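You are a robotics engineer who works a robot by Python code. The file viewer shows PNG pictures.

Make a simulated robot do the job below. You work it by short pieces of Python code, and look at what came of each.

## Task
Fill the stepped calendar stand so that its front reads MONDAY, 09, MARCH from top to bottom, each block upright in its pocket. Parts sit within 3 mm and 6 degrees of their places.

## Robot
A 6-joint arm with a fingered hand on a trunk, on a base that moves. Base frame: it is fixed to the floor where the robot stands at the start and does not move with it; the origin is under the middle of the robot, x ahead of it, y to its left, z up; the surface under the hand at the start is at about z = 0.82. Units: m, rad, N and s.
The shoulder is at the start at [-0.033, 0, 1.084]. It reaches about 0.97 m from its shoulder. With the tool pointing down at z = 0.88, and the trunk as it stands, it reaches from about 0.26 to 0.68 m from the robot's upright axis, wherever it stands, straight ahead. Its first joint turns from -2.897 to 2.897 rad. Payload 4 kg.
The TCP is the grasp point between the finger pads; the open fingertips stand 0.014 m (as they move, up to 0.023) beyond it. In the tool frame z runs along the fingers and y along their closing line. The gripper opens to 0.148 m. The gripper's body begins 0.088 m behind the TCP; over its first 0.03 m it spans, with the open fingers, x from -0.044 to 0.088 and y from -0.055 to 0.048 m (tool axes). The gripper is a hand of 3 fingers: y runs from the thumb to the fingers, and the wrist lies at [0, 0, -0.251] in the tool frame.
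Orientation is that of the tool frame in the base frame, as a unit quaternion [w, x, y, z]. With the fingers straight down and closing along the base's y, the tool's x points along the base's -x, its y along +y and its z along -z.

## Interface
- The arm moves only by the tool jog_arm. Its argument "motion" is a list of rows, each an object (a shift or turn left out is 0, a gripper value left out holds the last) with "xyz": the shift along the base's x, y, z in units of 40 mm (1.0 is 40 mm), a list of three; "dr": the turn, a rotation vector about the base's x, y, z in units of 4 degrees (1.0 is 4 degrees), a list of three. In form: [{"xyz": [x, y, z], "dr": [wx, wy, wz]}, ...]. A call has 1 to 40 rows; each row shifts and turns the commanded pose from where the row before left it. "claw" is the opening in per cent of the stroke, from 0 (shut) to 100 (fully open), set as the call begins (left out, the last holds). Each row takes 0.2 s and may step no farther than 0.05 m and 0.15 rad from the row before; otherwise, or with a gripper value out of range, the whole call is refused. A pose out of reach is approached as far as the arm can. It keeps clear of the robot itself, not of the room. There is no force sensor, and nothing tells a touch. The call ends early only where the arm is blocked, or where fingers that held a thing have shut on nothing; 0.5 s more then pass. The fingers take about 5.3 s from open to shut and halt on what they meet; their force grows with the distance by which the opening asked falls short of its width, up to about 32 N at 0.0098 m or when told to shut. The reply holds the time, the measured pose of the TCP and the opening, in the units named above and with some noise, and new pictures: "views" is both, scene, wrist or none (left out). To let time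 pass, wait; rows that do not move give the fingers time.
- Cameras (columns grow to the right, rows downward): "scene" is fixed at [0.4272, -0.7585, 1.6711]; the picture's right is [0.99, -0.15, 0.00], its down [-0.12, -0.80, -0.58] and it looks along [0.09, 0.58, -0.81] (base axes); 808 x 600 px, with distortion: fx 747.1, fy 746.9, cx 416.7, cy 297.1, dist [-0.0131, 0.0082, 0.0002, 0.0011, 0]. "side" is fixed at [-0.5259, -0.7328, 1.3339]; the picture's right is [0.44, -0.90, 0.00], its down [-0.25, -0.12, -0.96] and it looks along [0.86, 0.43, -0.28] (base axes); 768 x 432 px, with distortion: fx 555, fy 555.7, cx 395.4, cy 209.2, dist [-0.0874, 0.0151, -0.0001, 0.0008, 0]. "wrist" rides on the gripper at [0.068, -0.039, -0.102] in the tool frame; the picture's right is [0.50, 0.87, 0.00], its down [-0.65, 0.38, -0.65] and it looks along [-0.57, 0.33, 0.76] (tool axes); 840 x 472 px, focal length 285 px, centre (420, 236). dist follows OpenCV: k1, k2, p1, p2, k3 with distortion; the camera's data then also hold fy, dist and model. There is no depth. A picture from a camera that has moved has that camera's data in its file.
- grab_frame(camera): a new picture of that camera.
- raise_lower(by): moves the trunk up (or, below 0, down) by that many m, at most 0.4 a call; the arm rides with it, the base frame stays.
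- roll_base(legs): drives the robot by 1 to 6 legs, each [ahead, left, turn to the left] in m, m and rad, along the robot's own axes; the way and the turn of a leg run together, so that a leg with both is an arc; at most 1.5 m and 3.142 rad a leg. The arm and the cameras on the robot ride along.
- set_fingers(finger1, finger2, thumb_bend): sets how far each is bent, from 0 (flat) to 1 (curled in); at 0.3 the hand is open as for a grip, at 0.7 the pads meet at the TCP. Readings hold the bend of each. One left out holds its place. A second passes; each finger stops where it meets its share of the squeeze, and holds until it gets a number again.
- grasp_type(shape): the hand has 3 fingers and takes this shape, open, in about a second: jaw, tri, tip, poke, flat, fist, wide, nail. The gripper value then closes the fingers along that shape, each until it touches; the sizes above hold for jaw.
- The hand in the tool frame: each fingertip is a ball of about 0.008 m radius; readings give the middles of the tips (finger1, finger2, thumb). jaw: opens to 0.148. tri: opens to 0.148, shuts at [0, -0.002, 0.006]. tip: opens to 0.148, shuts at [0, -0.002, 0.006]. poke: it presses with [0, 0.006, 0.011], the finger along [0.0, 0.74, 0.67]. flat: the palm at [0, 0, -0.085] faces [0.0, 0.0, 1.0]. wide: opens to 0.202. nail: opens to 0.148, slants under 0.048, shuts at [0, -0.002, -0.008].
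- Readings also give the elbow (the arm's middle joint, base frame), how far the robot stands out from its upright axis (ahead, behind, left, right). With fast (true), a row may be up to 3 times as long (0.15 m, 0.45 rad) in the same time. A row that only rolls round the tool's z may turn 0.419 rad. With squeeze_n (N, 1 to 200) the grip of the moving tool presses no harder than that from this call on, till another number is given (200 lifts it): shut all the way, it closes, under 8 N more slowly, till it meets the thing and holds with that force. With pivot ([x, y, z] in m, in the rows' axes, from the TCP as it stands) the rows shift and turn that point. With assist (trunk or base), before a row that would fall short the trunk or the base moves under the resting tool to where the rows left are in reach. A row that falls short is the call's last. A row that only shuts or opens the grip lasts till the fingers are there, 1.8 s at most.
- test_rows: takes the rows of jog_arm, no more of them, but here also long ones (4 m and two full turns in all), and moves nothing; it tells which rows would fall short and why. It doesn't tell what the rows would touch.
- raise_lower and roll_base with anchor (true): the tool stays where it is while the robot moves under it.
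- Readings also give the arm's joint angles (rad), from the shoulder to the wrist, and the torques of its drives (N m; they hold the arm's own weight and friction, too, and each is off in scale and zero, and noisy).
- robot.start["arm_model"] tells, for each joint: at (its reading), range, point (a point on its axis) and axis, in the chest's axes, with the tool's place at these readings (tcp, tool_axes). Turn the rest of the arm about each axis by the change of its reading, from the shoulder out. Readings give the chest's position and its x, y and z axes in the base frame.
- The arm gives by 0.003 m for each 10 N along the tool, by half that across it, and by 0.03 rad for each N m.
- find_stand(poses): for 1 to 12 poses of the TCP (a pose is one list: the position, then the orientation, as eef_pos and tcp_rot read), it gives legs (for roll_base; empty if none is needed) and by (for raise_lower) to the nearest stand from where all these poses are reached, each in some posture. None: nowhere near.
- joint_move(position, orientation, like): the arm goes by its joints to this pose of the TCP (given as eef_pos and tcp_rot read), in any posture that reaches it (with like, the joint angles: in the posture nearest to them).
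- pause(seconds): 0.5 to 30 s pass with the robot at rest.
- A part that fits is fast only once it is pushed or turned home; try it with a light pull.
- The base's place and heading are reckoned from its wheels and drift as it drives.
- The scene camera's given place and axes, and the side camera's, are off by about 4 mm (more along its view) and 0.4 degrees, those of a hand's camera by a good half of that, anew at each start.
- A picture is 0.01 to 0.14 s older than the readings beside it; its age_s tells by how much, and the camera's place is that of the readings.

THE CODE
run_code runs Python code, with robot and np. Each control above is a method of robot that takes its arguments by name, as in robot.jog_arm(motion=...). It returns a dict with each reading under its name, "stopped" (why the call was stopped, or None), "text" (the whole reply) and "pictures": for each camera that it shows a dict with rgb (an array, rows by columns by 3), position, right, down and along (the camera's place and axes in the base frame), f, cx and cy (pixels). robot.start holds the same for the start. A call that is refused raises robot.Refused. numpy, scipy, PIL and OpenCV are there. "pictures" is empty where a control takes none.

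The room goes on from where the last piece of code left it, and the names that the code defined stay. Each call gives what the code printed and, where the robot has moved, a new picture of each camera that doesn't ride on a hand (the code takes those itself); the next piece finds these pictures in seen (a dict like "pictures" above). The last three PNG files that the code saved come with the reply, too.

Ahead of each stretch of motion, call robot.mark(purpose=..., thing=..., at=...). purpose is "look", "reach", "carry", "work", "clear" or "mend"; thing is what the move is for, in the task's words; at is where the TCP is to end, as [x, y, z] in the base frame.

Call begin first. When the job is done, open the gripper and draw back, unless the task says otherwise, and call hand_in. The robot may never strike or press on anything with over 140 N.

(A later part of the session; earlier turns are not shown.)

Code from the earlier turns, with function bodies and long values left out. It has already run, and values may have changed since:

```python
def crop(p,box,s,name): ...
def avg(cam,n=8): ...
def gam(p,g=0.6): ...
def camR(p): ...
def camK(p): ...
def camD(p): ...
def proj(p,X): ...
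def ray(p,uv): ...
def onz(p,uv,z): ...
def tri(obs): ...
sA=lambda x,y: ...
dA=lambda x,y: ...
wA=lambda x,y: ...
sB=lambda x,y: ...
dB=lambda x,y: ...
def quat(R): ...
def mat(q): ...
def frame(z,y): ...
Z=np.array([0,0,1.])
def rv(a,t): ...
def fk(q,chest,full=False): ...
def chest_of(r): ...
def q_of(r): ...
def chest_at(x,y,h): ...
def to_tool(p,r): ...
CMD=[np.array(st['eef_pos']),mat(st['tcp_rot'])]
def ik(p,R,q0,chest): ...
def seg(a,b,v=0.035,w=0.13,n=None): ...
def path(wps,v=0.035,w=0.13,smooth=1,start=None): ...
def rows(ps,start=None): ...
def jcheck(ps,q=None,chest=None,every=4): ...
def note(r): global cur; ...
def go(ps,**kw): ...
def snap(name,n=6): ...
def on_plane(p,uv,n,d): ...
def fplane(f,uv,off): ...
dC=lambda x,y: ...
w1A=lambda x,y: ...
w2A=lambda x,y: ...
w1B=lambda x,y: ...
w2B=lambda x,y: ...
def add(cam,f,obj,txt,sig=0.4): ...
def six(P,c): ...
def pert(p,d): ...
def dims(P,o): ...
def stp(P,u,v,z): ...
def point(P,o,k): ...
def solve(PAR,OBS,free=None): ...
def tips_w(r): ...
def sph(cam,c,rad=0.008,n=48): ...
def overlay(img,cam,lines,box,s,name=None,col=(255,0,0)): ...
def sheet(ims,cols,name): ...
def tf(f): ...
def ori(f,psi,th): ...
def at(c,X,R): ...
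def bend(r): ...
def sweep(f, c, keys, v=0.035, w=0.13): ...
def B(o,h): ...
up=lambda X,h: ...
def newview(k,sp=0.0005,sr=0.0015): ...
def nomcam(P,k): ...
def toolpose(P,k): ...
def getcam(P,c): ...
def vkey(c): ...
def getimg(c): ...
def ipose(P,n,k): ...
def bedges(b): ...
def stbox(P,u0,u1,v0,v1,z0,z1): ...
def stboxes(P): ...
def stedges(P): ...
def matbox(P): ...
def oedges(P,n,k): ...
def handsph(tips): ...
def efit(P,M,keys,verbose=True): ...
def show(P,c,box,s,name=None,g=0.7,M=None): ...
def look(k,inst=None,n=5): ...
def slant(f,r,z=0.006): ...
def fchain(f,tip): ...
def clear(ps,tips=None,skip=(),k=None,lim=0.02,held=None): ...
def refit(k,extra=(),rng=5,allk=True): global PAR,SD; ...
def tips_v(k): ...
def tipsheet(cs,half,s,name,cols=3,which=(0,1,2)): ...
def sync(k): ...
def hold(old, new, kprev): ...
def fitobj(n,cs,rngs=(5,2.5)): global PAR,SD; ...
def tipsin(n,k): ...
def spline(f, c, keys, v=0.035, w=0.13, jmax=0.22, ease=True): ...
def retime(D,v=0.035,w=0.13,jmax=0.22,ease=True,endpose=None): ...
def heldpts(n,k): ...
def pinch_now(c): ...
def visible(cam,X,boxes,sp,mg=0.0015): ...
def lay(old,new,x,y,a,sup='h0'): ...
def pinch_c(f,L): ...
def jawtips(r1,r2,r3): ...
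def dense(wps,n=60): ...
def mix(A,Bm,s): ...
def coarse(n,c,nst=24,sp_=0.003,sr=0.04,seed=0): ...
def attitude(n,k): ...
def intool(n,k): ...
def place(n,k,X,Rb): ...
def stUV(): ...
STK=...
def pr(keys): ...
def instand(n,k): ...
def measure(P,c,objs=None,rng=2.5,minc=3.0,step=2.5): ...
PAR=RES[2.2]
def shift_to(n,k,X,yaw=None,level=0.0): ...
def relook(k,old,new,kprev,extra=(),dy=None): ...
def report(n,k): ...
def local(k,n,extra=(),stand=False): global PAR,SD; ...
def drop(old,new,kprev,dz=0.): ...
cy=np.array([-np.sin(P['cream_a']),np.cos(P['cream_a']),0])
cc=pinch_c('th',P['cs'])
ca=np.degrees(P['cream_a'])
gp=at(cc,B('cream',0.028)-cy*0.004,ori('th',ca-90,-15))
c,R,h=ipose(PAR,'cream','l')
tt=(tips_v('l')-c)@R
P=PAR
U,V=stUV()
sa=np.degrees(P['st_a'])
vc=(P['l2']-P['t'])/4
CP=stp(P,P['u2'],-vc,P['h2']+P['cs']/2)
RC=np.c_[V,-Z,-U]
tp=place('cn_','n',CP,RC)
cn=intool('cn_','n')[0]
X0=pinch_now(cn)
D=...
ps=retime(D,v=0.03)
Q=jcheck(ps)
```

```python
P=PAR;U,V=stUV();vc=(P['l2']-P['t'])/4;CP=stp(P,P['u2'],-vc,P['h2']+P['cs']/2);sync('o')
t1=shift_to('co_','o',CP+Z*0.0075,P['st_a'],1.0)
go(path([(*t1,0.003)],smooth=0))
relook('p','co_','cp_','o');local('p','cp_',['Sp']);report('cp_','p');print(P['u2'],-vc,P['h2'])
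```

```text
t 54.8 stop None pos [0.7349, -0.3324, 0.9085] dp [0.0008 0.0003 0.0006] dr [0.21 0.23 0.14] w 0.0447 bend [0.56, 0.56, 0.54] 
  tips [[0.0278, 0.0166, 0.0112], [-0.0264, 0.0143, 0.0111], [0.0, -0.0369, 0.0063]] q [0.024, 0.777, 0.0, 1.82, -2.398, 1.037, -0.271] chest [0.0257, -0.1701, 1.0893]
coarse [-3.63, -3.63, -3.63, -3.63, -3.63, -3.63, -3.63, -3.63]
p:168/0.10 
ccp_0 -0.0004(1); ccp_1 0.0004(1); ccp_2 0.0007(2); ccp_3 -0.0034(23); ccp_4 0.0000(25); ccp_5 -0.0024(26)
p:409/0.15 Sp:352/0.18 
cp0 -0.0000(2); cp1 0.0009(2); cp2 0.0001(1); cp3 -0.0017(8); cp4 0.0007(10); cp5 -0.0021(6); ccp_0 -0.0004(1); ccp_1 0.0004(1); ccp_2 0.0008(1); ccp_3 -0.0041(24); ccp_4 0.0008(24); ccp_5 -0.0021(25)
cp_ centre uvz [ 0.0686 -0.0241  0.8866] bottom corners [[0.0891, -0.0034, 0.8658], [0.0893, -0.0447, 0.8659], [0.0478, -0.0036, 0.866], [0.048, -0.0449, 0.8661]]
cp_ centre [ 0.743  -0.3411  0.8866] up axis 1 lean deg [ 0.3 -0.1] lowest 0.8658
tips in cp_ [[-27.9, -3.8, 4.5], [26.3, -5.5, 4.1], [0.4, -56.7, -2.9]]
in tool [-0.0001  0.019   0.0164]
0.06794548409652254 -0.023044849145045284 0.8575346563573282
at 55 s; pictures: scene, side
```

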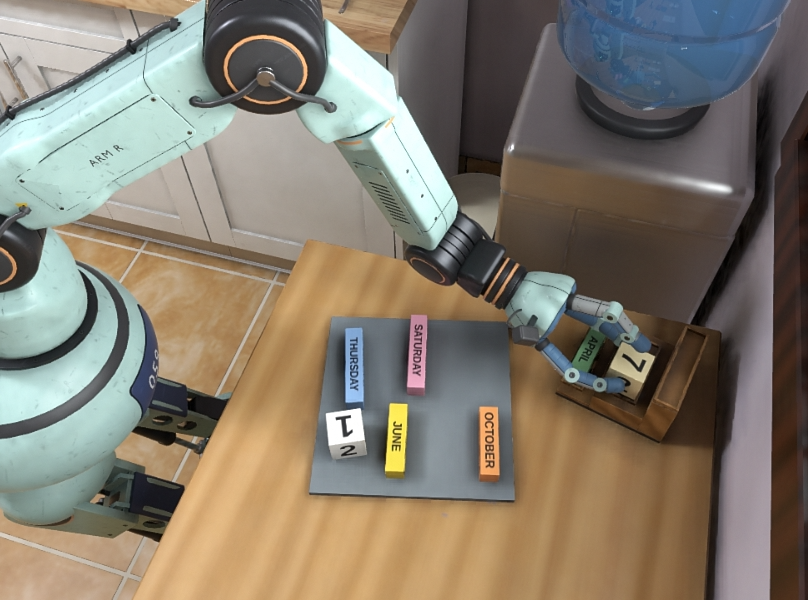

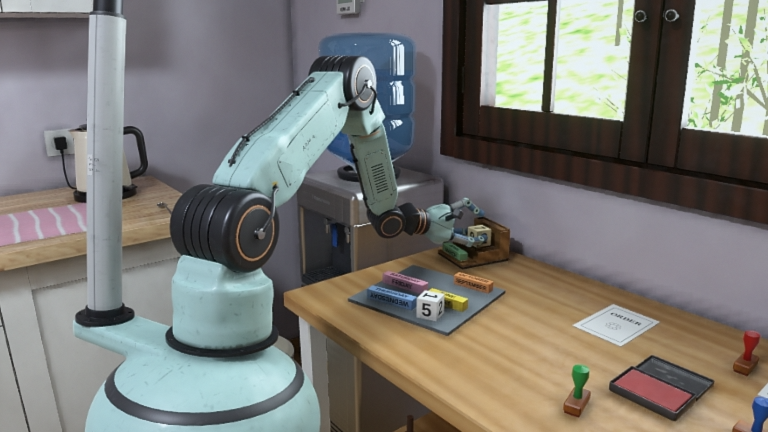

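```python
def err(n,k,X):
    c,R,h=ipose(PAR,n,k);j=np.abs(R[2]).argmax();b=c-R[:,j]*np.sign(R[2,j])*h[j]-(X-Z*h[j]);U,V=stUV();e=np.array([b@U,b@V,b[2]]);print('error uvz mm',(e*1000).round(2));return e
sync('p');t1=shift_to('cp_','p',CP+Z*0.0062)
go(path([(*t1,0.0015)],smooth=0))
relook('q','cp_','cq_','p');local('q','cq_',['Sq']);e=err('cq_','q',CP)
if np.abs(e[:2]).max()<0.0008:
    sync('q');t1=shift_to('cq_','q',CP+Z*0.0008+(U*e[0]+V*e[1])*0.5)
    go(path([(*t1,0.002)],smooth=0))
    relook('r','cq_','cr_','q');local('r','cr_',['Sr'],True);e=err('cr_','r',CP);report('cr_','r')
    show(PAR,'r',(340,70,620,350),4,'a.png',0.55)
```

```text
t 55.6 stop None pos [0.7341, -0.3323, 0.9061] dp [-0.0001  0.0004 -0.0006] dr [ 0.19 -0.   -0.22] w 0.0447 bend [0.56, 0.56, 0.54] 
  tips [[0.0278, 0.0166, 0.0112], [-0.0264, 0.0143, 0.0111], [0.0, -0.0369, 0.0063]] q [0.021, 0.782, 0.0, 1.82, -2.398, 1.042, -0.269] chest [0.0257, -0.1701, 1.0893]
coarse [-3.61, -3.61, -3.61, -3.61, -3.61, -3.61, -3.61, -3.61]
q:157/0.11 
ccq_0 -0.0004(1); ccq_1 0.0004(1); ccq_2 0.0007(2); ccq_3 -0.0023(24); ccq_4 -0.0003(25); ccq_5 -0.0025(28)
q:376/0.20 Sq:350/0.17 
cq0 -0.0003(2); cq1 0.0006(2); cq2 -0.0008(1); cq3 -0.0012(9); cq4 0.0011(10); cq5 -0.0032(7); ccq_0 -0.0005(1); ccq_1 0.0004(1); ccq_2 0.0008(2); ccq_3 -0.0029(27); ccq_4 0.0006(25); ccq_5 -0.0015(28)
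error uvz mm [-0.79  0.11  5.93]
t 56.6 stop None pos [0.7352, -0.3314, 0.901] dp [ 0.0014  0.001  -0.0003] dr [ 0.19 -0.08 -0.16] w 0.0438 bend [0.56, 0.56, 0.54] 
  tips [[0.028, 0.0149, 0.011], [-0.0268, 0.0139, 0.0104], [0.0, -0.0369, 0.0063]] q [0.021, 0.792, 0.0, 1.813, -2.4, 1.045, -0.265] chest [0.0254, -0.1701, 1.0893]
coarse [-3.46, -3.46, -3.46, -3.46, -3.46, -3.46, -3.46, -3.46]
r:145/0.13 
ccr_0 -0.0003(2); ccr_1 0.0004(1); ccr_2 0.0004(2); ccr_3 -0.0111(26); ccr_4 -0.0012(25); ccr_5 -0.0057(29)
r:338/0.14 Sr:356/0.17 
cr0 0.0004(2); cr1 0.0004(2); cr2 -0.0007(1); cr3 0.0002(12); cr4 0.0016(11); cr5 -0.0024(10); ccr_0 -0.0003(1); ccr_1 0.0004(1); ccr_2 0.0005(2); ccr_3 -0.0115(26); ccr_4 -0.0011(25); ccr_5 -0.0055(27); st_x 0.7040(2); st_y -0.2797(1); st_a -0.6698(17)
error uvz mm [-2.86  0.26  3.32]
cr_ centre uvz [ 0.0675 -0.0227  0.8814] bottom corners [[0.0858, -0.0432, 0.8584], [0.0856, -0.0019, 0.8586], [0.0447, -0.0434, 0.8631], [0.0445, -0.0021, 0.8633]]
cr_ centre [ 0.7427 -0.3395  0.8814] up axis 1 lean deg [ 4.9 -4.3] lowest 0.8584
tips in cr_ [[-27.8, -4.3, 4.4], [27.0, -4.4, 4.7], [1.1, -55.8, 2.8]]
in tool [0.0001 0.0182 0.0158]
at 57 s; pictures: scene, side, a.png
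```

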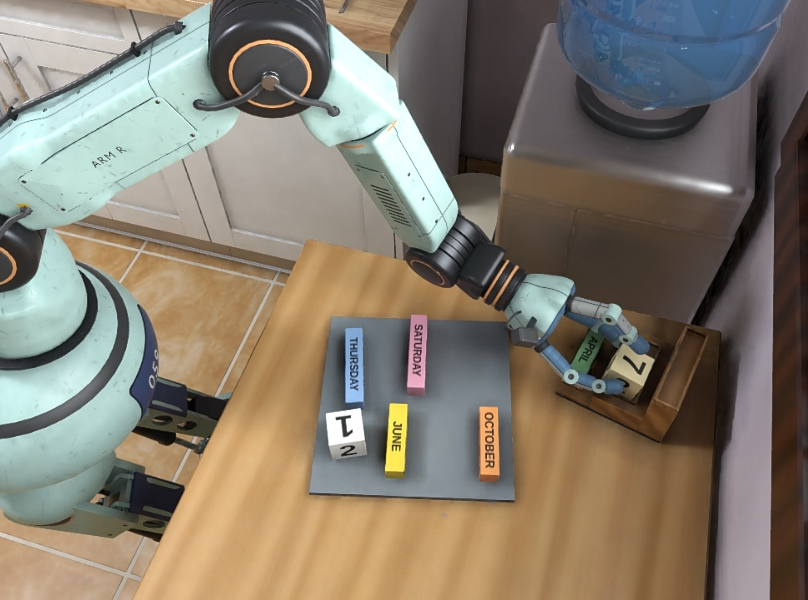

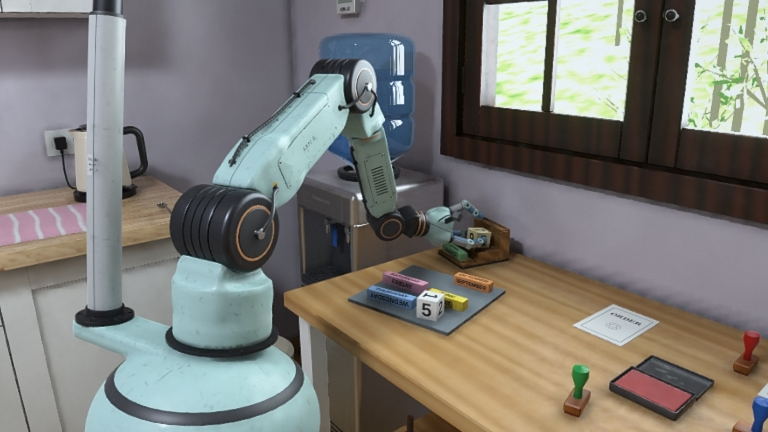

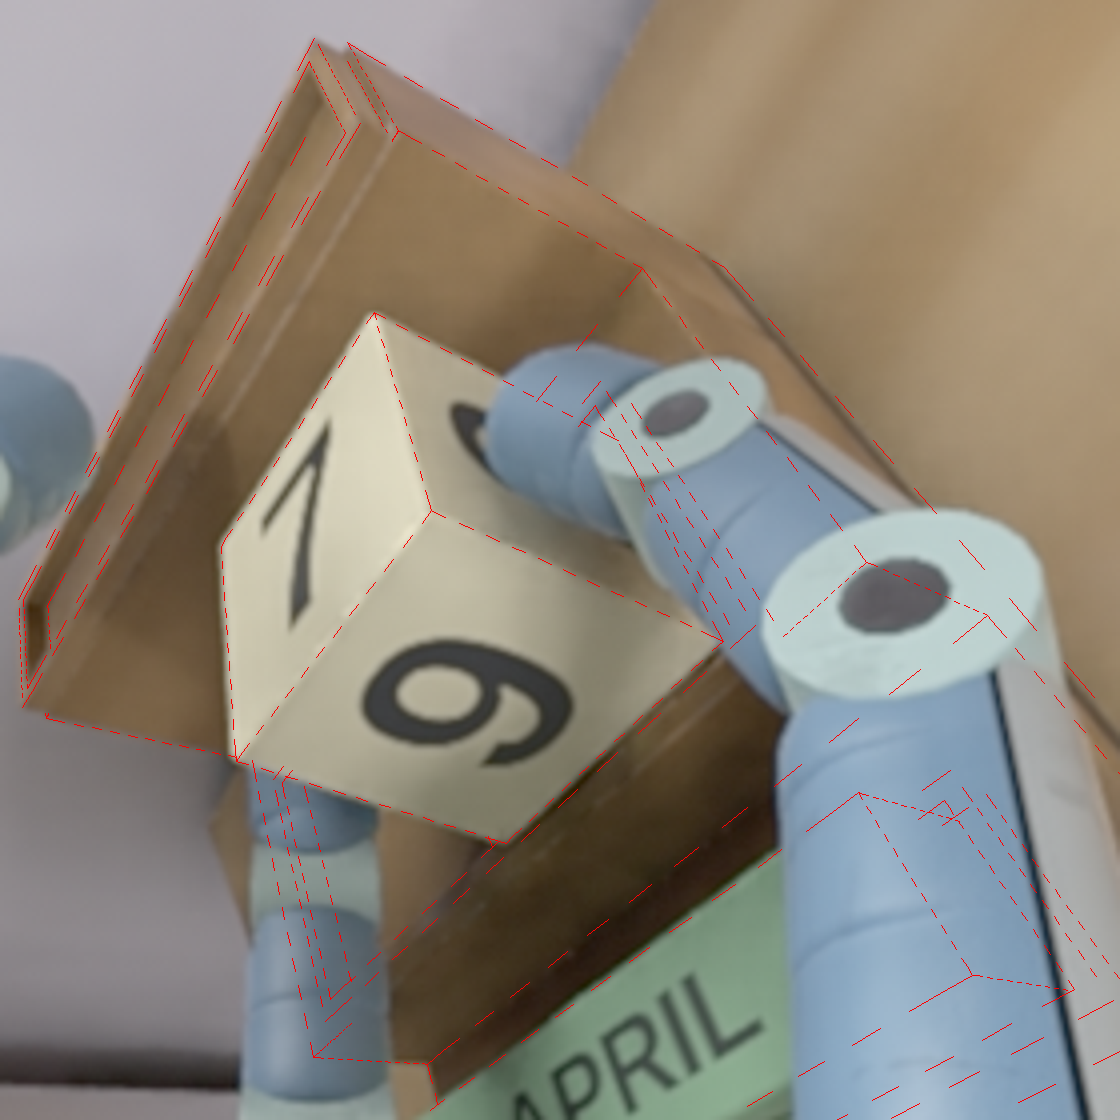

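```python
sync('r');U,V=stUV()
go(path([(CMD[0]+U*0.0029+Z*0.0002,CMD[1],0.0012)],smooth=0))
relook('s','cr_','cs_','r');local('s','cs_',['Ss'],True);e=err('cs_','s',CP);report('cs_','s')
```

```text
t 57.6 stop None pos [0.7367, -0.3332, 0.9015] dp [ 0.0002  0.0009 -0.0014] dr [ 0.19 -0.05 -0.01] w 0.0439 bend [0.56, 0.56, 0.54] 
  tips [[0.0271, 0.0149, 0.0111], [-0.0268, 0.0139, 0.0104], [0.0, -0.0369, 0.0063]] q [0.026, 0.798, 0.0, 1.805, -2.402, 1.04, -0.265] chest [0.0255, -0.17, 1.0892]
coarse [-3.5, -3.5, -3.5, -3.5, -3.5, -3.5, -3.5, -3.5]
s:144/0.14 
ccs_0 -0.0001(2); ccs_1 0.0003(1); ccs_2 0.0002(2); ccs_3 -0.0044(27); ccs_4 0.0020(25); ccs_5 -0.0041(30)
s:356/0.17 Ss:347/0.19 
cs0 0.0002(2); cs1 0.0004(2); cs2 -0.0009(1); cs3 0.0001(12); cs4 0.0007(11); cs5 -0.0021(10); ccs_0 -0.0001(2); ccs_1 0.0003(1); ccs_2 0.0002(2); ccs_3 -0.0044(27); ccs_4 0.0021(25); ccs_5 -0.0043(30); st_x 0.7037(2); st_y -0.2799(2); st_a -0.6684(17)
error uvz mm [0.   0.05 2.45]
cs_ centre uvz [ 0.0695 -0.0227  0.8806] bottom corners [[0.0886, -0.0433, 0.8584], [0.0886, -0.002, 0.8586], [0.0474, -0.0433, 0.8613], [0.0474, -0.002, 0.8615]]
cs_ centre [ 0.7442 -0.3408  0.8806] up axis 1 lean deg [ 3.  -2.7] lowest 0.8584
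tips in cs_ [[-27.1, -3.9, 3.7], [26.8, -4.1, 4.3], [0.9, -55.3, -0.0]]
in tool [-0.0001  0.0177  0.0154]
at 58 s; pictures: scene, side
```

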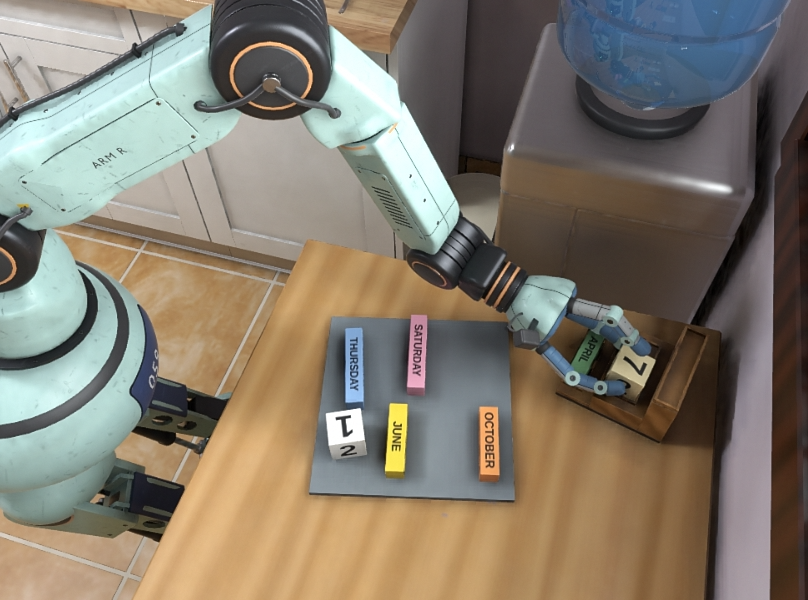

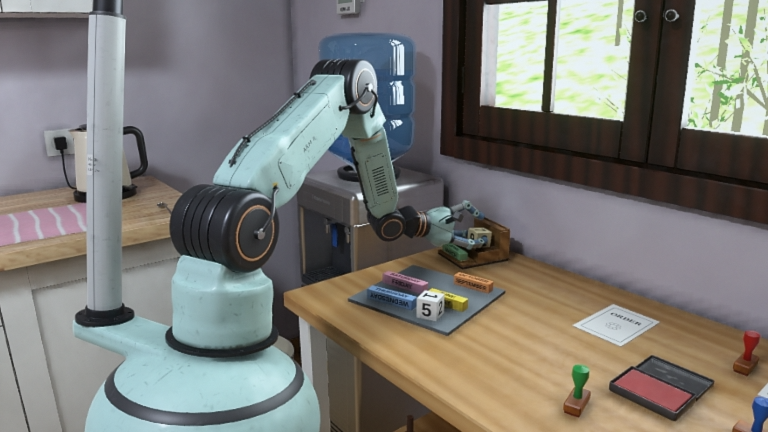

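```python
sync('s');back=(CMD[0]-U*0.035+Z*0.04,rv(V,np.radians(12))@CMD[1])
robot.mark(purpose='clear',thing='9 block',at=[float(x) for x in back[0]])
note(robot.set_fingers(finger1=0.51,finger2=0.51))
drop('cs_','cP','s',-0.0012);look('t');coarse('cP','t',sp_=0.0015,sr=0.06);local('t','cP',['St'],True);err('cP','t',CP);report('cP','t')
ps=path([(*back,0.015)]);clear(ps);jcheck(ps);print(back[1][:,2])
```

```text
t 58.9 stop None pos [0.737, -0.3336, 0.9013] dp [ 0.0013  0.0004 -0.0001] dr [ 0.18 -0.05 -0.  ] w 0.0537 bend [0.51, 0.51, 0.54] 
  tips [[0.0365, 0.0211, 0.0085], [-0.0363, 0.0216, 0.0083], [0.0, -0.0369, 0.0063]] q [0.026, 0.798, 0.0, 1.805, -2.402, 1.04, -0.265] chest [0.0256, -0.1701, 1.0893]
coarse [-3.38, -3.38, -3.38, -3.38, -3.38, -3.38, -3.38, -3.38]
t:410/0.16 St:341/0.19 
ct0 0.0001(2); ct1 0.0004(2); ct2 -0.0009(1); ct3 -0.0002(12); ct4 0.0005(11); ct5 -0.0023(10); ccP0 -0.0009(3); ccP1 0.0003(1); ccP2 -0.0001(2); ccP3 -0.0061(26); ccP4 0.0088(32); ccP5 0.0018(28); st_x 0.7041(1); st_y -0.2796(2); st_a -0.6716(16)
error uvz mm [0.37 0.22 0.73]
cP centre uvz [ 0.0682 -0.0229  0.8789] bottom corners [[0.0478, -0.0434, 0.8579], [0.0477, -0.0021, 0.8582], [0.0891, -0.0434, 0.8583], [0.089, -0.0021, 0.8586]]
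cP centre [ 0.7432 -0.3399  0.8789] up axis 1 lean deg [-0.6  0. ] lowest 0.8579
tips in cP [[-36.9, -0.6, 5.5], [35.9, 1.3, 6.1], [0.8, -56.7, -6.2]]
in tool [-0.0004  0.0196  0.014 ]
clear mm: {'gP': (np.float64(17.8), 'f2M', 0), 'cP': (np.float64(7.3), 'f2D', 0), 'st1': (np.float64(15.1), 'f2D', 0), 'st7': (np.float64(10.3), 'f2D', 0), 'st9': (np.float64(14.6), 'f1D', 0), 'st11': (np.float64(13.8), 'f2D', 0)}
n 6 err 0.0000 margins [2.84 1.28 0.65 0.47 0.98 2.56] maxstep [0.01 0.06 0.03 0.05 0.07 0.05] end [ 0.    0.57  1.92 -2.22  0.78 -0.44]
[ 0.7082 -0.5598 -0.4302]
at 59 s; pictures: scene, side
```

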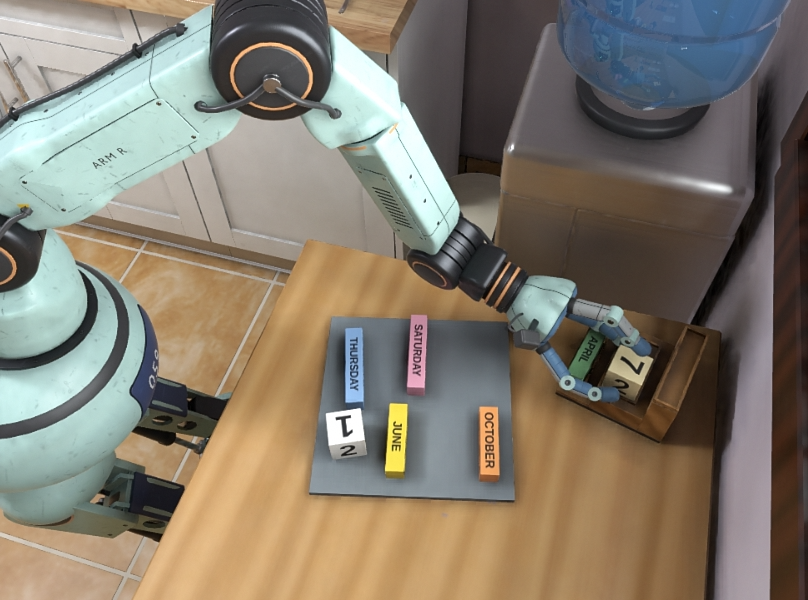

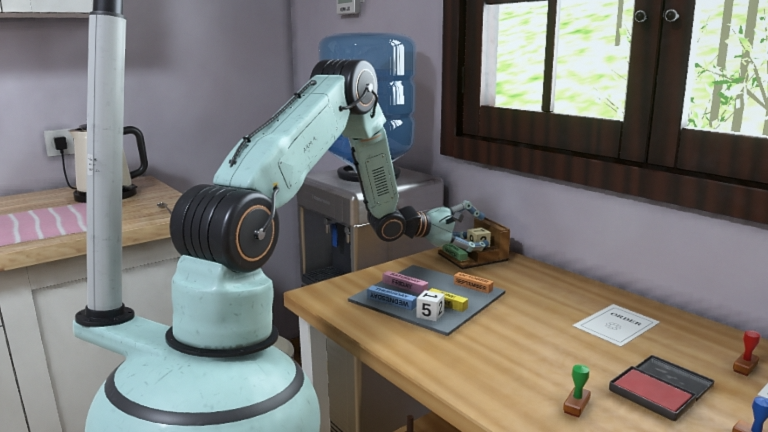

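```python
P=PAR;U,V=stUV()
wa=np.degrees(P['white_a']);wx=np.array([np.cos(P['white_a']),np.sin(P['white_a']),0])
cw=np.array([0,0.0155,0.0085])
Rw=rv(wx,np.radians(-6))@ori('th',wa+180,0)
gp=at(cw,B('white',P['cs']-0.0095),Rw);hv=(up(gp[0],0.035),gp[1])
tipsW=[tf('f1')*0.037+Z*0.0085,tf('f2')*0.037+Z*0.0085,tf('th')*0.078+Z*0.006]
c,R,h=ipose(P,'white','t');print(((gp[0]+np.array(tipsW)@gp[1].T-c)@R*1000).round(1));clear([gp],tips=tipsW)
WP=stp(P,P['u2'],vc,P['h2']+P['cs']/2+0.0006);RWp=np.c_[V,-U,Z]
def tipped(tau,du=0,dz=0):
    e=WP-U*P['cs']/2-Z*P['cs']/2;D=rv(V,-np.radians(tau));return e+U*du+Z*dz+D@(WP-e),D@RWp
ct,Rt_=gp[1].T@(c-gp[0]),gp[1].T@R
tipsL=[np.array([0.0275,0.015,0.011]),np.array([-0.0275,0.015,0.011]),tipsW[2]]
for tau in[0,6,10]:
    X,Rb=tipped(tau,0.0003);Rt=Rb@Rt_.T;tp=(X-Rt@ct,Rt);print(tau,end=' ');clear([tp],tips=tipsL,lim=0.012)
sync('t');back=(CMD[0]-U*0.035+Z*0.04,rv(V,np.radians(12))@CMD[1])
ps=retime(dense([back,at(cw,[0.62,-0.33,0.95],ori('th',-75,35)),at(cw,[0.48,-0.35,0.94],ori('th',-135,3)),hv]),w=0.14)
Q=jcheck(ps);clear(ps,lim=0.03);print(Q[::4].round(2));jcheck(seg(gp,tp),Q[-1])
```

```text
[[  3.   31.9   7.8]
 [  3.  -31.9  14.5]
 [-93.5   0.3  13.6]]
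clear mm: {'blue': (np.float64(4.0), 'f1D', 0), 'white': (np.float64(2.9), 'f1D', 0)}
0 clear mm: {'st2': (np.float64(-1.6), 'f2D', 0), 'st12': (np.float64(-3.6), 'f2D', 0)}
6 clear mm: {'st2': (np.float64(4.6), 'f2D', 0), 'st12': (np.float64(3.3), 'f2D', 0)}
10 clear mm: {'st2': (np.float64(8.6), 'f2D', 0), 'st12': (np.float64(7.6), 'f2D', 0)}
n 25 err 0.0000 margins [2.39 1.32 0.29 0.47 1.02 1.65] maxstep [0.05 0.11 0.07 0.21 0.14 0.16] end [ 0.47  0.17  2.28 -0.04  0.5  -0.44]
clear mm: {'gP': (np.float64(25.4), 'f2M', 0), 'cP': (np.float64(5.5), 'f1D', 0), 'st1': (np.float64(22.7), 'f2D', 0), 'st7': (np.float64(18.0), 'f2D', 0), 'st9': (np.float64(20.8), 'f1D', 0), 'st10': (np.float64(28.1), 'f2D', 0), 'st11': (np.float64(21.4), 'f2D', 0), 'white': (np.float64(18.4), 'f1D', 24)}
[[ 0.02  0.74  1.84 -2.39  0.99 -0.29]
 [-0.    0.48  1.86 -1.7   0.64 -0.82]
 [ 0.04  0.45  1.69 -0.91  0.8  -1.31]
 [ 0.19  0.38  1.71 -0.43  0.87 -1.35]
 [ 0.38  0.3   1.84 -0.04  0.86 -1.32]
 [ 0.47  0.2   2.09  0.04  0.7  -0.93]
 [ 0.47  0.17  2.28 -0.04  0.5  -0.44]]
n 11 err 0.0000 margins [2.45 1.26 0.35 2.69 1.15 2.04] maxstep [0.04 0.08 0.17 0.03 0.07 0.08] end [ 0.15  0.8   1.08 -0.15  0.86 -0.96]
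at 59 s; pictures: none, as the robot has not moved
```

```python
robot.mark(purpose='reach',thing='0 block (white cube)',at=[float(x) for x in gp[0]])
go(ps)
note(robot.set_fingers(finger1=0.535,finger2=0.535,thumb_bend=0.33))
look('u');local('u','white',['Su']);tipsin('white','u')
show(PAR,'u',(120,0,720,400),2.4,'a.png');show(PAR,'Su',(540,290,740,450),6,'b.png',0.6)
```

```text
t 64.4 stop None pos [0.3848, -0.3543, 0.9025] dp [ 0.0004  0.0007 -0.0005] dr [ 0.08 -0.23 -0.28] w 0.0544 bend [0.51, 0.51, 0.54] 
  tips [[0.0367, 0.021, 0.0058], [-0.0371, 0.0214, 0.006], [0.0, -0.0369, 0.0063]] q [0.468, 0.171, 0.0, 2.274, -0.035, 0.499, -0.436] chest [0.0256, -0.1701, 1.0893]
t 65.6 stop None pos [0.3848, -0.3543, 0.9026] dp [ 0.0004  0.0007 -0.0004] dr [ 0.24 -0.22 -0.28] w 0.0757 bend [0.53, 0.53, 0.43] 
  tips [[0.0353, 0.0197, 0.0069], [-0.0338, 0.0204, 0.0052], [-0.0006, -0.0641, 0.007]] q [0.468, 0.171, 0.0, 2.274, -0.035, 0.501, -0.438] chest [0.0256, -0.1701, 1.0893]
u:714/0.19 Su:303/0.16 
cu0 0.0008(1); cu1 -0.0007(1); cu2 0.0003(1); cu3 -0.0001(5); cu4 -0.0001(4); cu5 0.0012(3); white_x 0.3998(1); white_y -0.3557(1); white_a 0.0096(27)
tips in white [[5.7, 35.8, 43.5], [6.2, -32.8, 52.3], [-78.2, 0.2, 46.8]]
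at 66 s; pictures: scene, side, a.png, b.png
```

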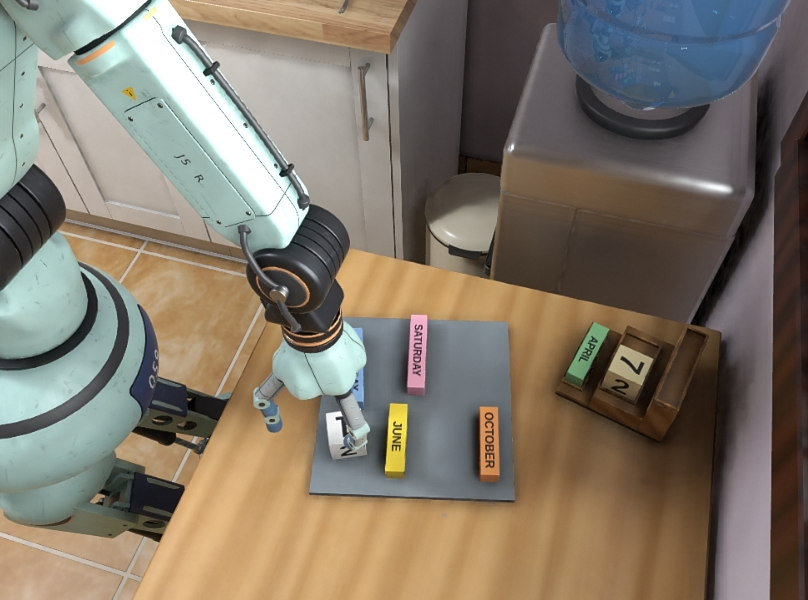

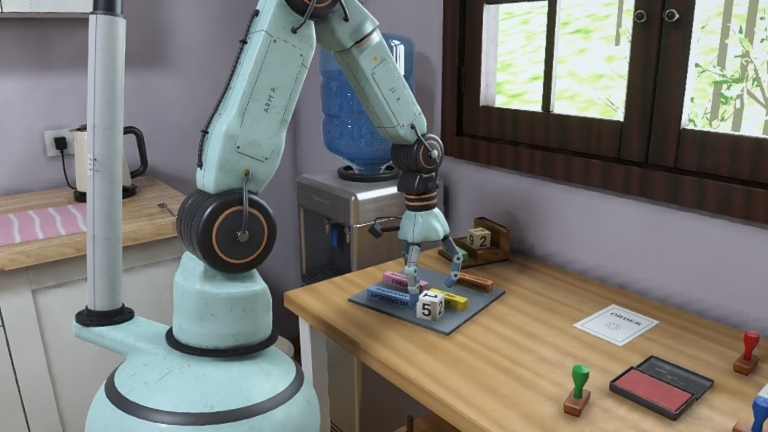

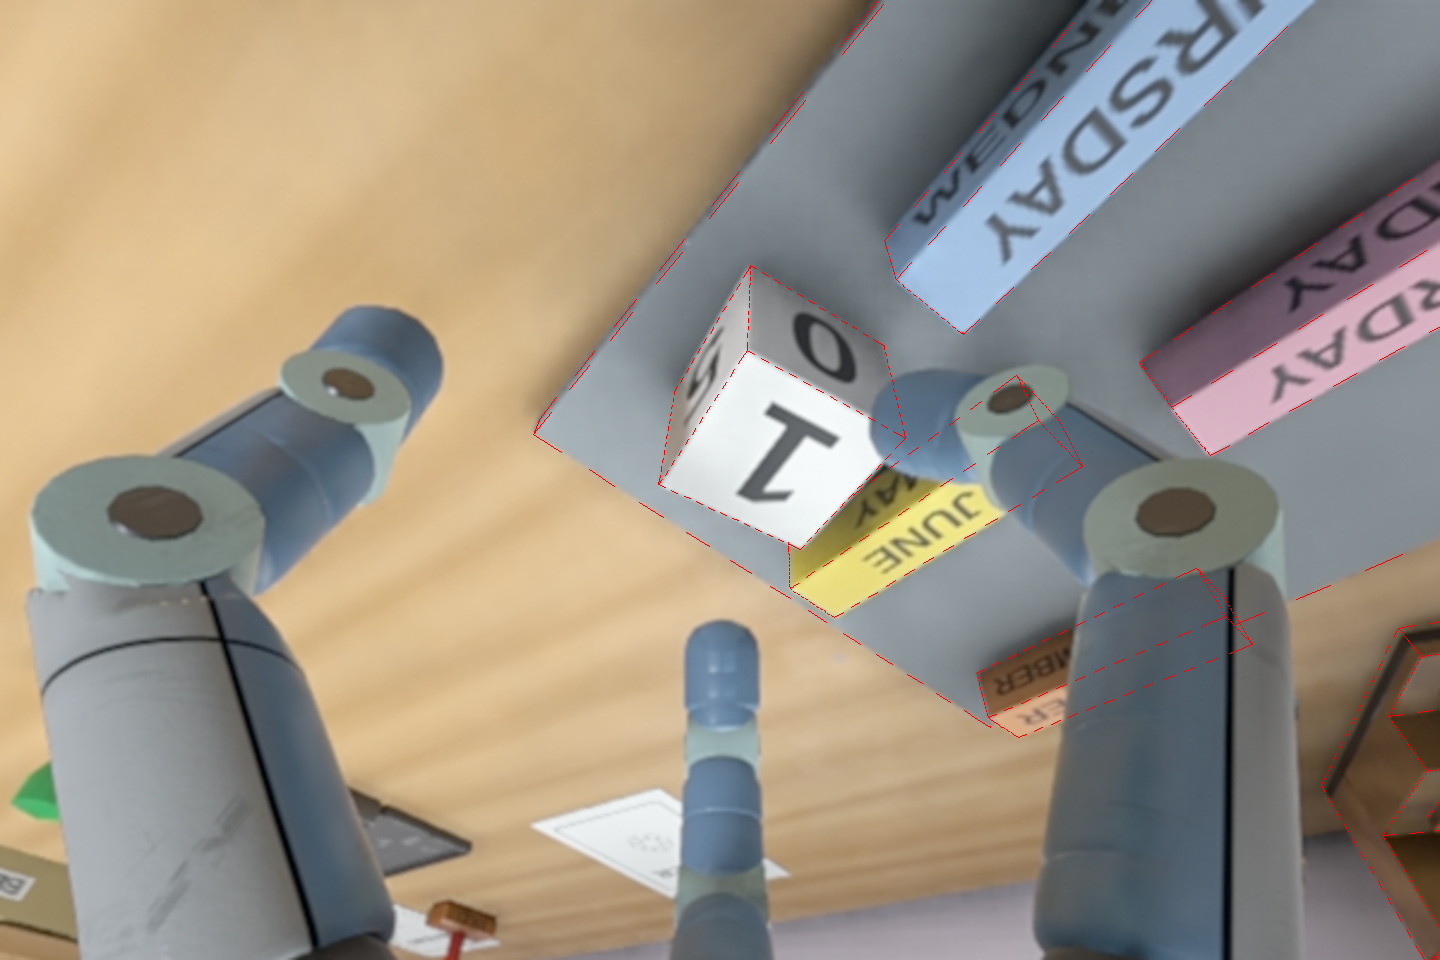

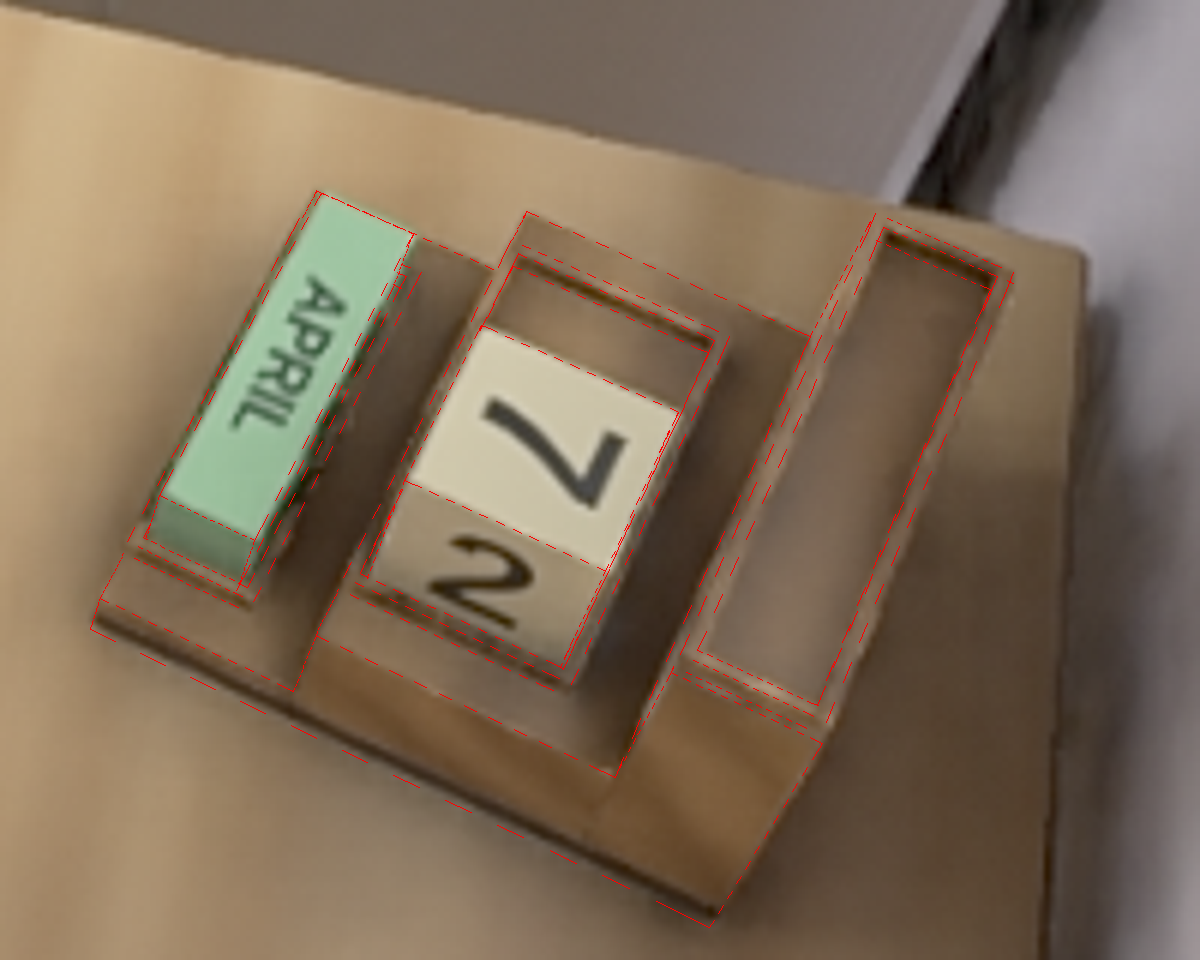

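```python
sync('u');P=PAR
wa=np.degrees(0.013);wx=np.array([np.cos(0.013),np.sin(0.013),0]);cw=np.array([0.0004,0.0155,0.006])
gp=at(cw,B('white',P['cs']-0.009),rv(wx,np.radians(-5))@ori('th',wa+180,0))
ps=path([(up(gp[0],0.022),gp[1],0.008),(*gp,0.008)]);clear(ps)
go(ps)
look('v');local('v','white');tipsin('white','v')
c,R,h=ipose(PAR,'white','v');tt=(tips_v('v')-c)@R
if abs(tt[0,1]+tt[1,1])<0.004 and tt[1,2]<0.0165:
    note(robot.set_fingers(finger1=0.69,finger2=0.69))
    relook('w','white','ww','v');local('w','ww');attitude('ww','w');tipsin('ww','w');print(intool('ww','w')[0])
    show(PAR,'w',(330,60,660,380),3,'a.png')
```

```text
clear mm: {'white': (np.float64(5.4), 'f2D', 5), 'blue': (np.float64(1.8), 'f1D', 6)}
t 67.5 stop None pos [0.3833, -0.3557, 0.8666] dp [-0.001   0.      0.0005] dr [-0.35  0.18 -0.35] w 0.0924 bend [0.53, 0.53, 0.34] 
  tips [[0.0353, 0.0197, 0.0069], [-0.0338, 0.0204, 0.0052], [-0.0003, -0.0823, 0.0047]] q [0.471, 0.265, 0.0, 2.285, -0.026, 0.407, -0.449] chest [0.0256, -0.1701, 1.0893]
v:677/0.24 
cv0 0.0004(1); cv1 -0.0001(1); cv2 -0.0001(1); cv3 -0.0012(6); cv4 -0.0010(5); cv5 -0.0004(3); white_x 0.3997(1); white_y -0.3556(1); white_a 0.0118(23)
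tips in white [[3.9, 33.9, 7.0], [4.3, -34.7, 15.1], [-98.3, -0.9, 12.8]]
t 68.8 stop None pos [0.3833, -0.3556, 0.8671] dp [-0.001   0.0001  0.001 ] dr [-0.35  0.18 -0.35] w 0.0874 bend [0.56, 0.56, 0.33] 
  tips [[0.0274, 0.0163, 0.0102], [-0.027, 0.0151, 0.0096], [-0.0003, -0.0823, 0.0047]] q [0.471, 0.265, 0.0, 2.285, -0.024, 0.408, -0.45] chest [0.0256, -0.1701, 1.0893]
coarse [-3.66, -3.66, -3.66, -3.66, -3.66, -3.66, -3.66, -3.65]
w:171/0.16 
cww0 -0.0003(1); cww1 0.0002(1); cww2 0.0005(2); cww3 0.0013(28); cww4 0.0064(26); cww5 -0.0015(25)
w:649/0.22 
cw0 0.0004(1); cw1 -0.0002(1); cw2 0.0008(1); cw3 -0.0020(5); cw4 0.0008(5); cw5 -0.0002(3); cww0 -0.0002(3); cww1 0.0001(2); cww2 0.0004(3); cww3 -0.0023(37); cww4 0.0104(53); cww5 -0.0005(27)
ww centre [ 0.4003 -0.3574  0.8473] up axis 2 lean deg [-0.1  0. ] lowest 0.8266
tips in ww [[0.6, 27.2, 5.4], [-1.0, -26.9, 11.1], [-98.2, 0.8, 13.7]]
[0.0008 0.0159 0.0181]
at 69 s; pictures: scene, side, a.png
```

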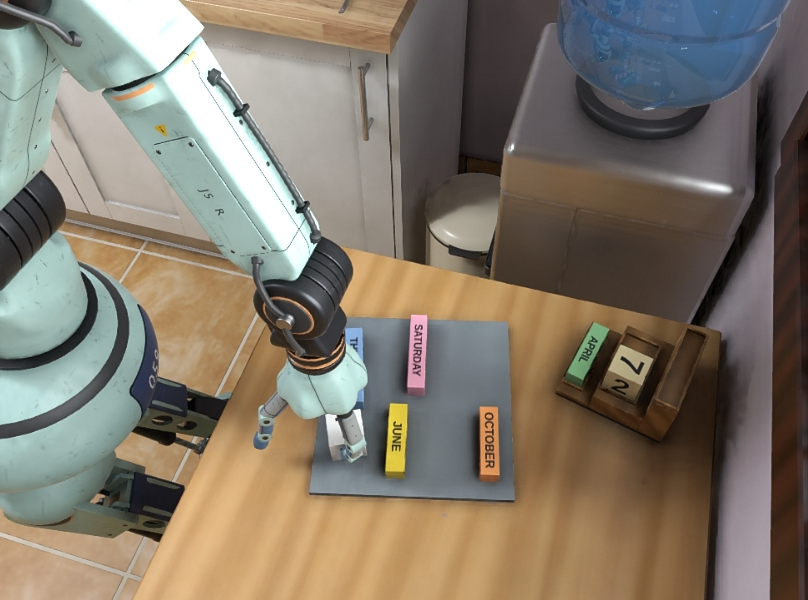

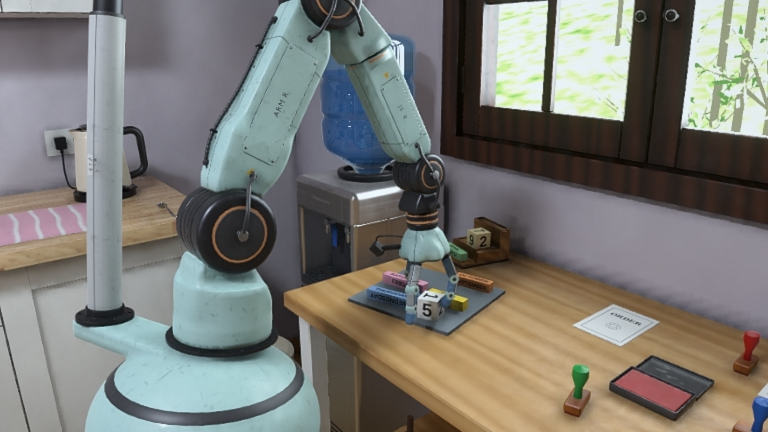

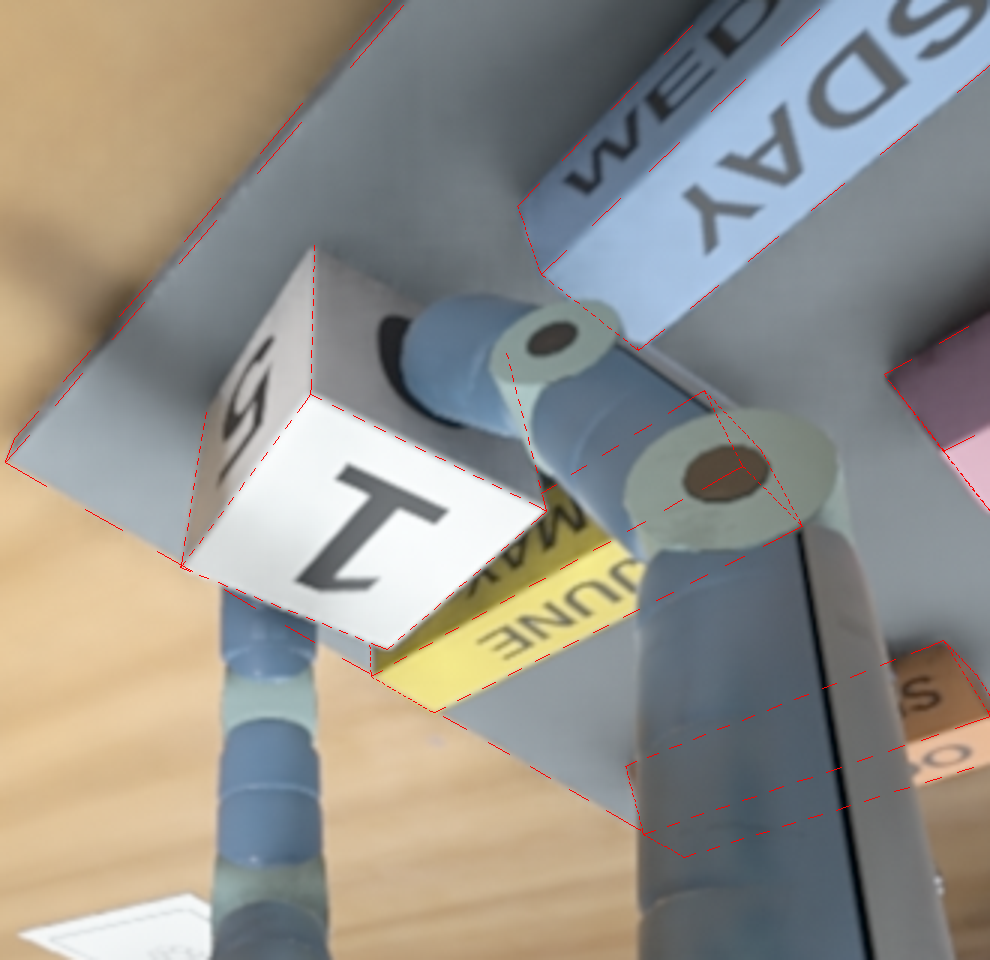

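```python
P=PAR;U,V=stUV();WP=stp(P,P['u2'],vc,P['h2']+P['cs']/2+0.0005)
robot.mark(purpose='carry',thing='0 block to the left middle pocket',at=[float(x) for x in place('ww','w',*tipped(7))[0]])
sync('w');go(path([(up(CMD[0],0.025),CMD[1],0.01)]))
relook('x','ww','wx_','w');local('x','wx_');attitude('wx_','x');tipsin('wx_','x');print(intool('wx_','x')[0])
sync('x');tp=place('wx_','x',*tipped(7,0.002))
ps=retime(dense([(CMD[0]+[0.04,0.015,0.04],mix(CMD[1],tp[1],0.12)),(up(tp[0],0.062)-U*0.03+V*0.004,mix(CMD[1],tp[1],0.97)),(up(tp[0],0.042)-U*0.003+V*0.003,tp[1]),(up(tp[0],0.016)+V*0.001,tp[1])]),v=0.03)
jcheck(ps);clear(ps,held=heldpts('wx_','x'),lim=0.03);print(np.array([p[0] for p in ps[-6:]]))
```

```text
t 70.2 stop None pos [0.3821, -0.3559, 0.8922] dp [-0.0023  0.0007  0.0018] dr [-0.01  0.13 -0.1 ] w 0.0873 bend [0.55, 0.56, 0.33] 
  tips [[0.0283, 0.0159, 0.0105], [-0.0273, 0.0146, 0.0109], [-0.0003, -0.0823, 0.0047]] q [0.478, 0.201, 0.0, 2.276, -0.019, 0.482, -0.461] chest [0.0257, -0.1702, 1.0893]
coarse [-3.64, -3.64, -3.64, -3.64, -3.64, -3.64, -3.64, -3.64]
x:172/0.11 
cwx_0 -0.0002(1); cwx_1 0.0001(1); cwx_2 0.0004(2); cwx_3 -0.0004(29); cwx_4 0.0040(25); cwx_5 -0.0010(24)
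x:660/0.20 
cx0 0.0006(1); cx1 0.0000(1); cx2 0.0006(2); cx3 -0.0031(6); cx4 0.0024(5); cx5 0.0015(4); cwx_0 -0.0002(1); cwx_1 0.0001(1); cwx_2 0.0004(2); cwx_3 -0.0008(28); cwx_4 0.0040(25); cwx_5 -0.0010(24)
wx_ centre [ 0.3996 -0.3573  0.8711] up axis 2 lean deg [-0.9 -0. ] lowest 0.8501
tips in wx_ [[0.1, 28.1, 6.3], [-1.3, -27.3, 11.2], [-98.0, 0.4, 16.5]]
[0.0009 0.016  0.0195]
n 17 err 0.0000 margins [2.4  1.21 0.3  2.73 0.93 2.  ] maxstep [0.04 0.08 0.16 0.02 0.06 0.06] end [ 0.16  0.85  0.93 -0.11  1.02 -1.  ]
clear mm: {'blue': (np.float64(21.1), 'held', 0), 'yellow': (np.float64(24.2), 'held', 0), 'cP': (np.float64(5.6), 'held', 16), 'st2': (np.float64(9.3), 'f2D', 16), 'st12': (np.float64(7.2), 'f2D', 16), 'st15': (np.float64(21.5), 'held', 15), 'st1': (np.float64(16.5), 'held', 16), 'st7': (np.float64(12.0), 'held', 16), 'st8': (np.float64(16.4), 'held', 16), 'st10': (np.float64(11.5), 'held', 16), 'st11': (np.float64(11.7), 'held', 16)}
[[ 0.6795 -0.2979  0.9598]
 [ 0.708  -0.2944  0.9614]
 [ 0.7366 -0.2918  0.9625]
 [ 0.756  -0.3055  0.9493]
 [ 0.7591 -0.3121  0.928 ]
 [ 0.7593 -0.3128  0.9165]]
at 70 s; pictures: scene, side
```

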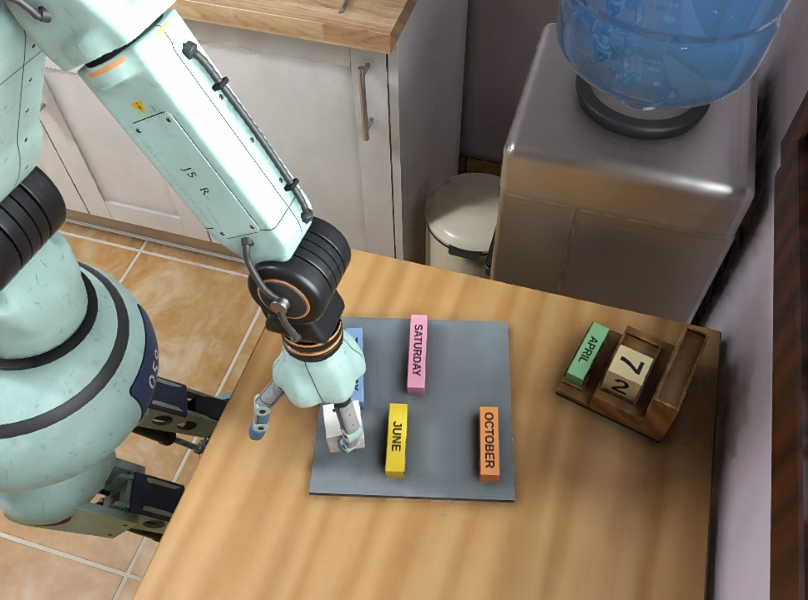

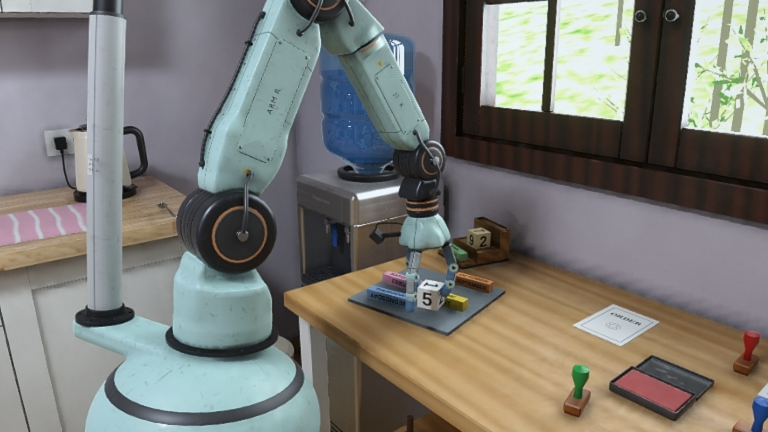

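```python
def slow(ps,k,m=2):
    o=list(ps[:-k])
    for a,b in zip(ps[-k-1:-1],ps[-k:]):o+=seg(a,b,n=m)
    return o
go(slow(ps,3))
relook('y','wx_','wy_','x');local('y','wy_',['Sy'],True);report('wy_','y')
def tipsuv(k): P=PAR;print('tips uvz',((tips_v(k)-[P['st_x'],P['st_y'],0])@rv(Z,P['st_a'])).round(4).tolist())
tipsuv('y')
show(PAR,'y',(200,0,760,420),2.8,'a.png',0.55);show(PAR,'Sy',(540,280,740,450),6,'b.png',0.6);show(PAR,'Dy',(430,185,530,275),11,'c.png',0.6)
```

```text
t 74.6 stop None pos [0.7594, -0.3124, 0.9174] dp [0.0001 0.0004 0.0009] dr [0.3  0.28 0.15] w 0.0873 bend [0.55, 0.56, 0.33] 
  tips [[0.0283, 0.0159, 0.0105], [-0.0273, 0.0146, 0.0109], [-0.0003, -0.0823, 0.0047]] q [0.164, 0.852, 0.0, 0.916, -0.103, 1.037, -1.014] chest [0.0257, -0.1701, 1.0893]
coarse [-3.48, -3.48, -3.48, -3.48, -3.47, -3.47, -3.47, -3.47]
y:143/0.10 
cwy_0 -0.0003(1); cwy_1 0.0003(1); cwy_2 0.0006(2); cwy_3 -0.0013(28); cwy_4 0.0067(25); cwy_5 -0.0028(25)
y:682/0.18 Sy:321/0.16 
cy0 0.0002(2); cy1 -0.0005(2); cy2 0.0003(1); cy3 -0.0012(10); cy4 -0.0017(11); cy5 -0.0025(7); cwy_0 -0.0002(1); cwy_1 0.0003(1); cwy_2 0.0004(1); cwy_3 -0.0011(27); cwy_4 0.0060(25); cwy_5 -0.0035(24); st_x 0.7036(1); st_y -0.2800(1); st_a -0.6659(11)
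wy_ centre uvz [0.0664 0.0237 0.8983] bottom corners [[0.0482, 0.003, 0.8755], [0.0479, 0.0443, 0.8755], [0.0893, 0.0033, 0.8799], [0.089, 0.0446, 0.88]]
wy_ centre [ 0.7705 -0.3023  0.8983] up axis 2 lean deg [-4.9  3.7] lowest 0.8755
tips in wy_ [[0.5, 28.0, 5.9], [-1.2, -27.3, 11.3], [-97.7, 1.2, 16.7]]
in tool [0.001  0.0158 0.0193]
tips uvz [[0.0379, 0.0241, 0.9011], [0.0923, 0.0227, 0.9125], [0.0641, -0.074, 0.9146]]
at 75 s; pictures: scene, side, a.png, b.png, c.png
```

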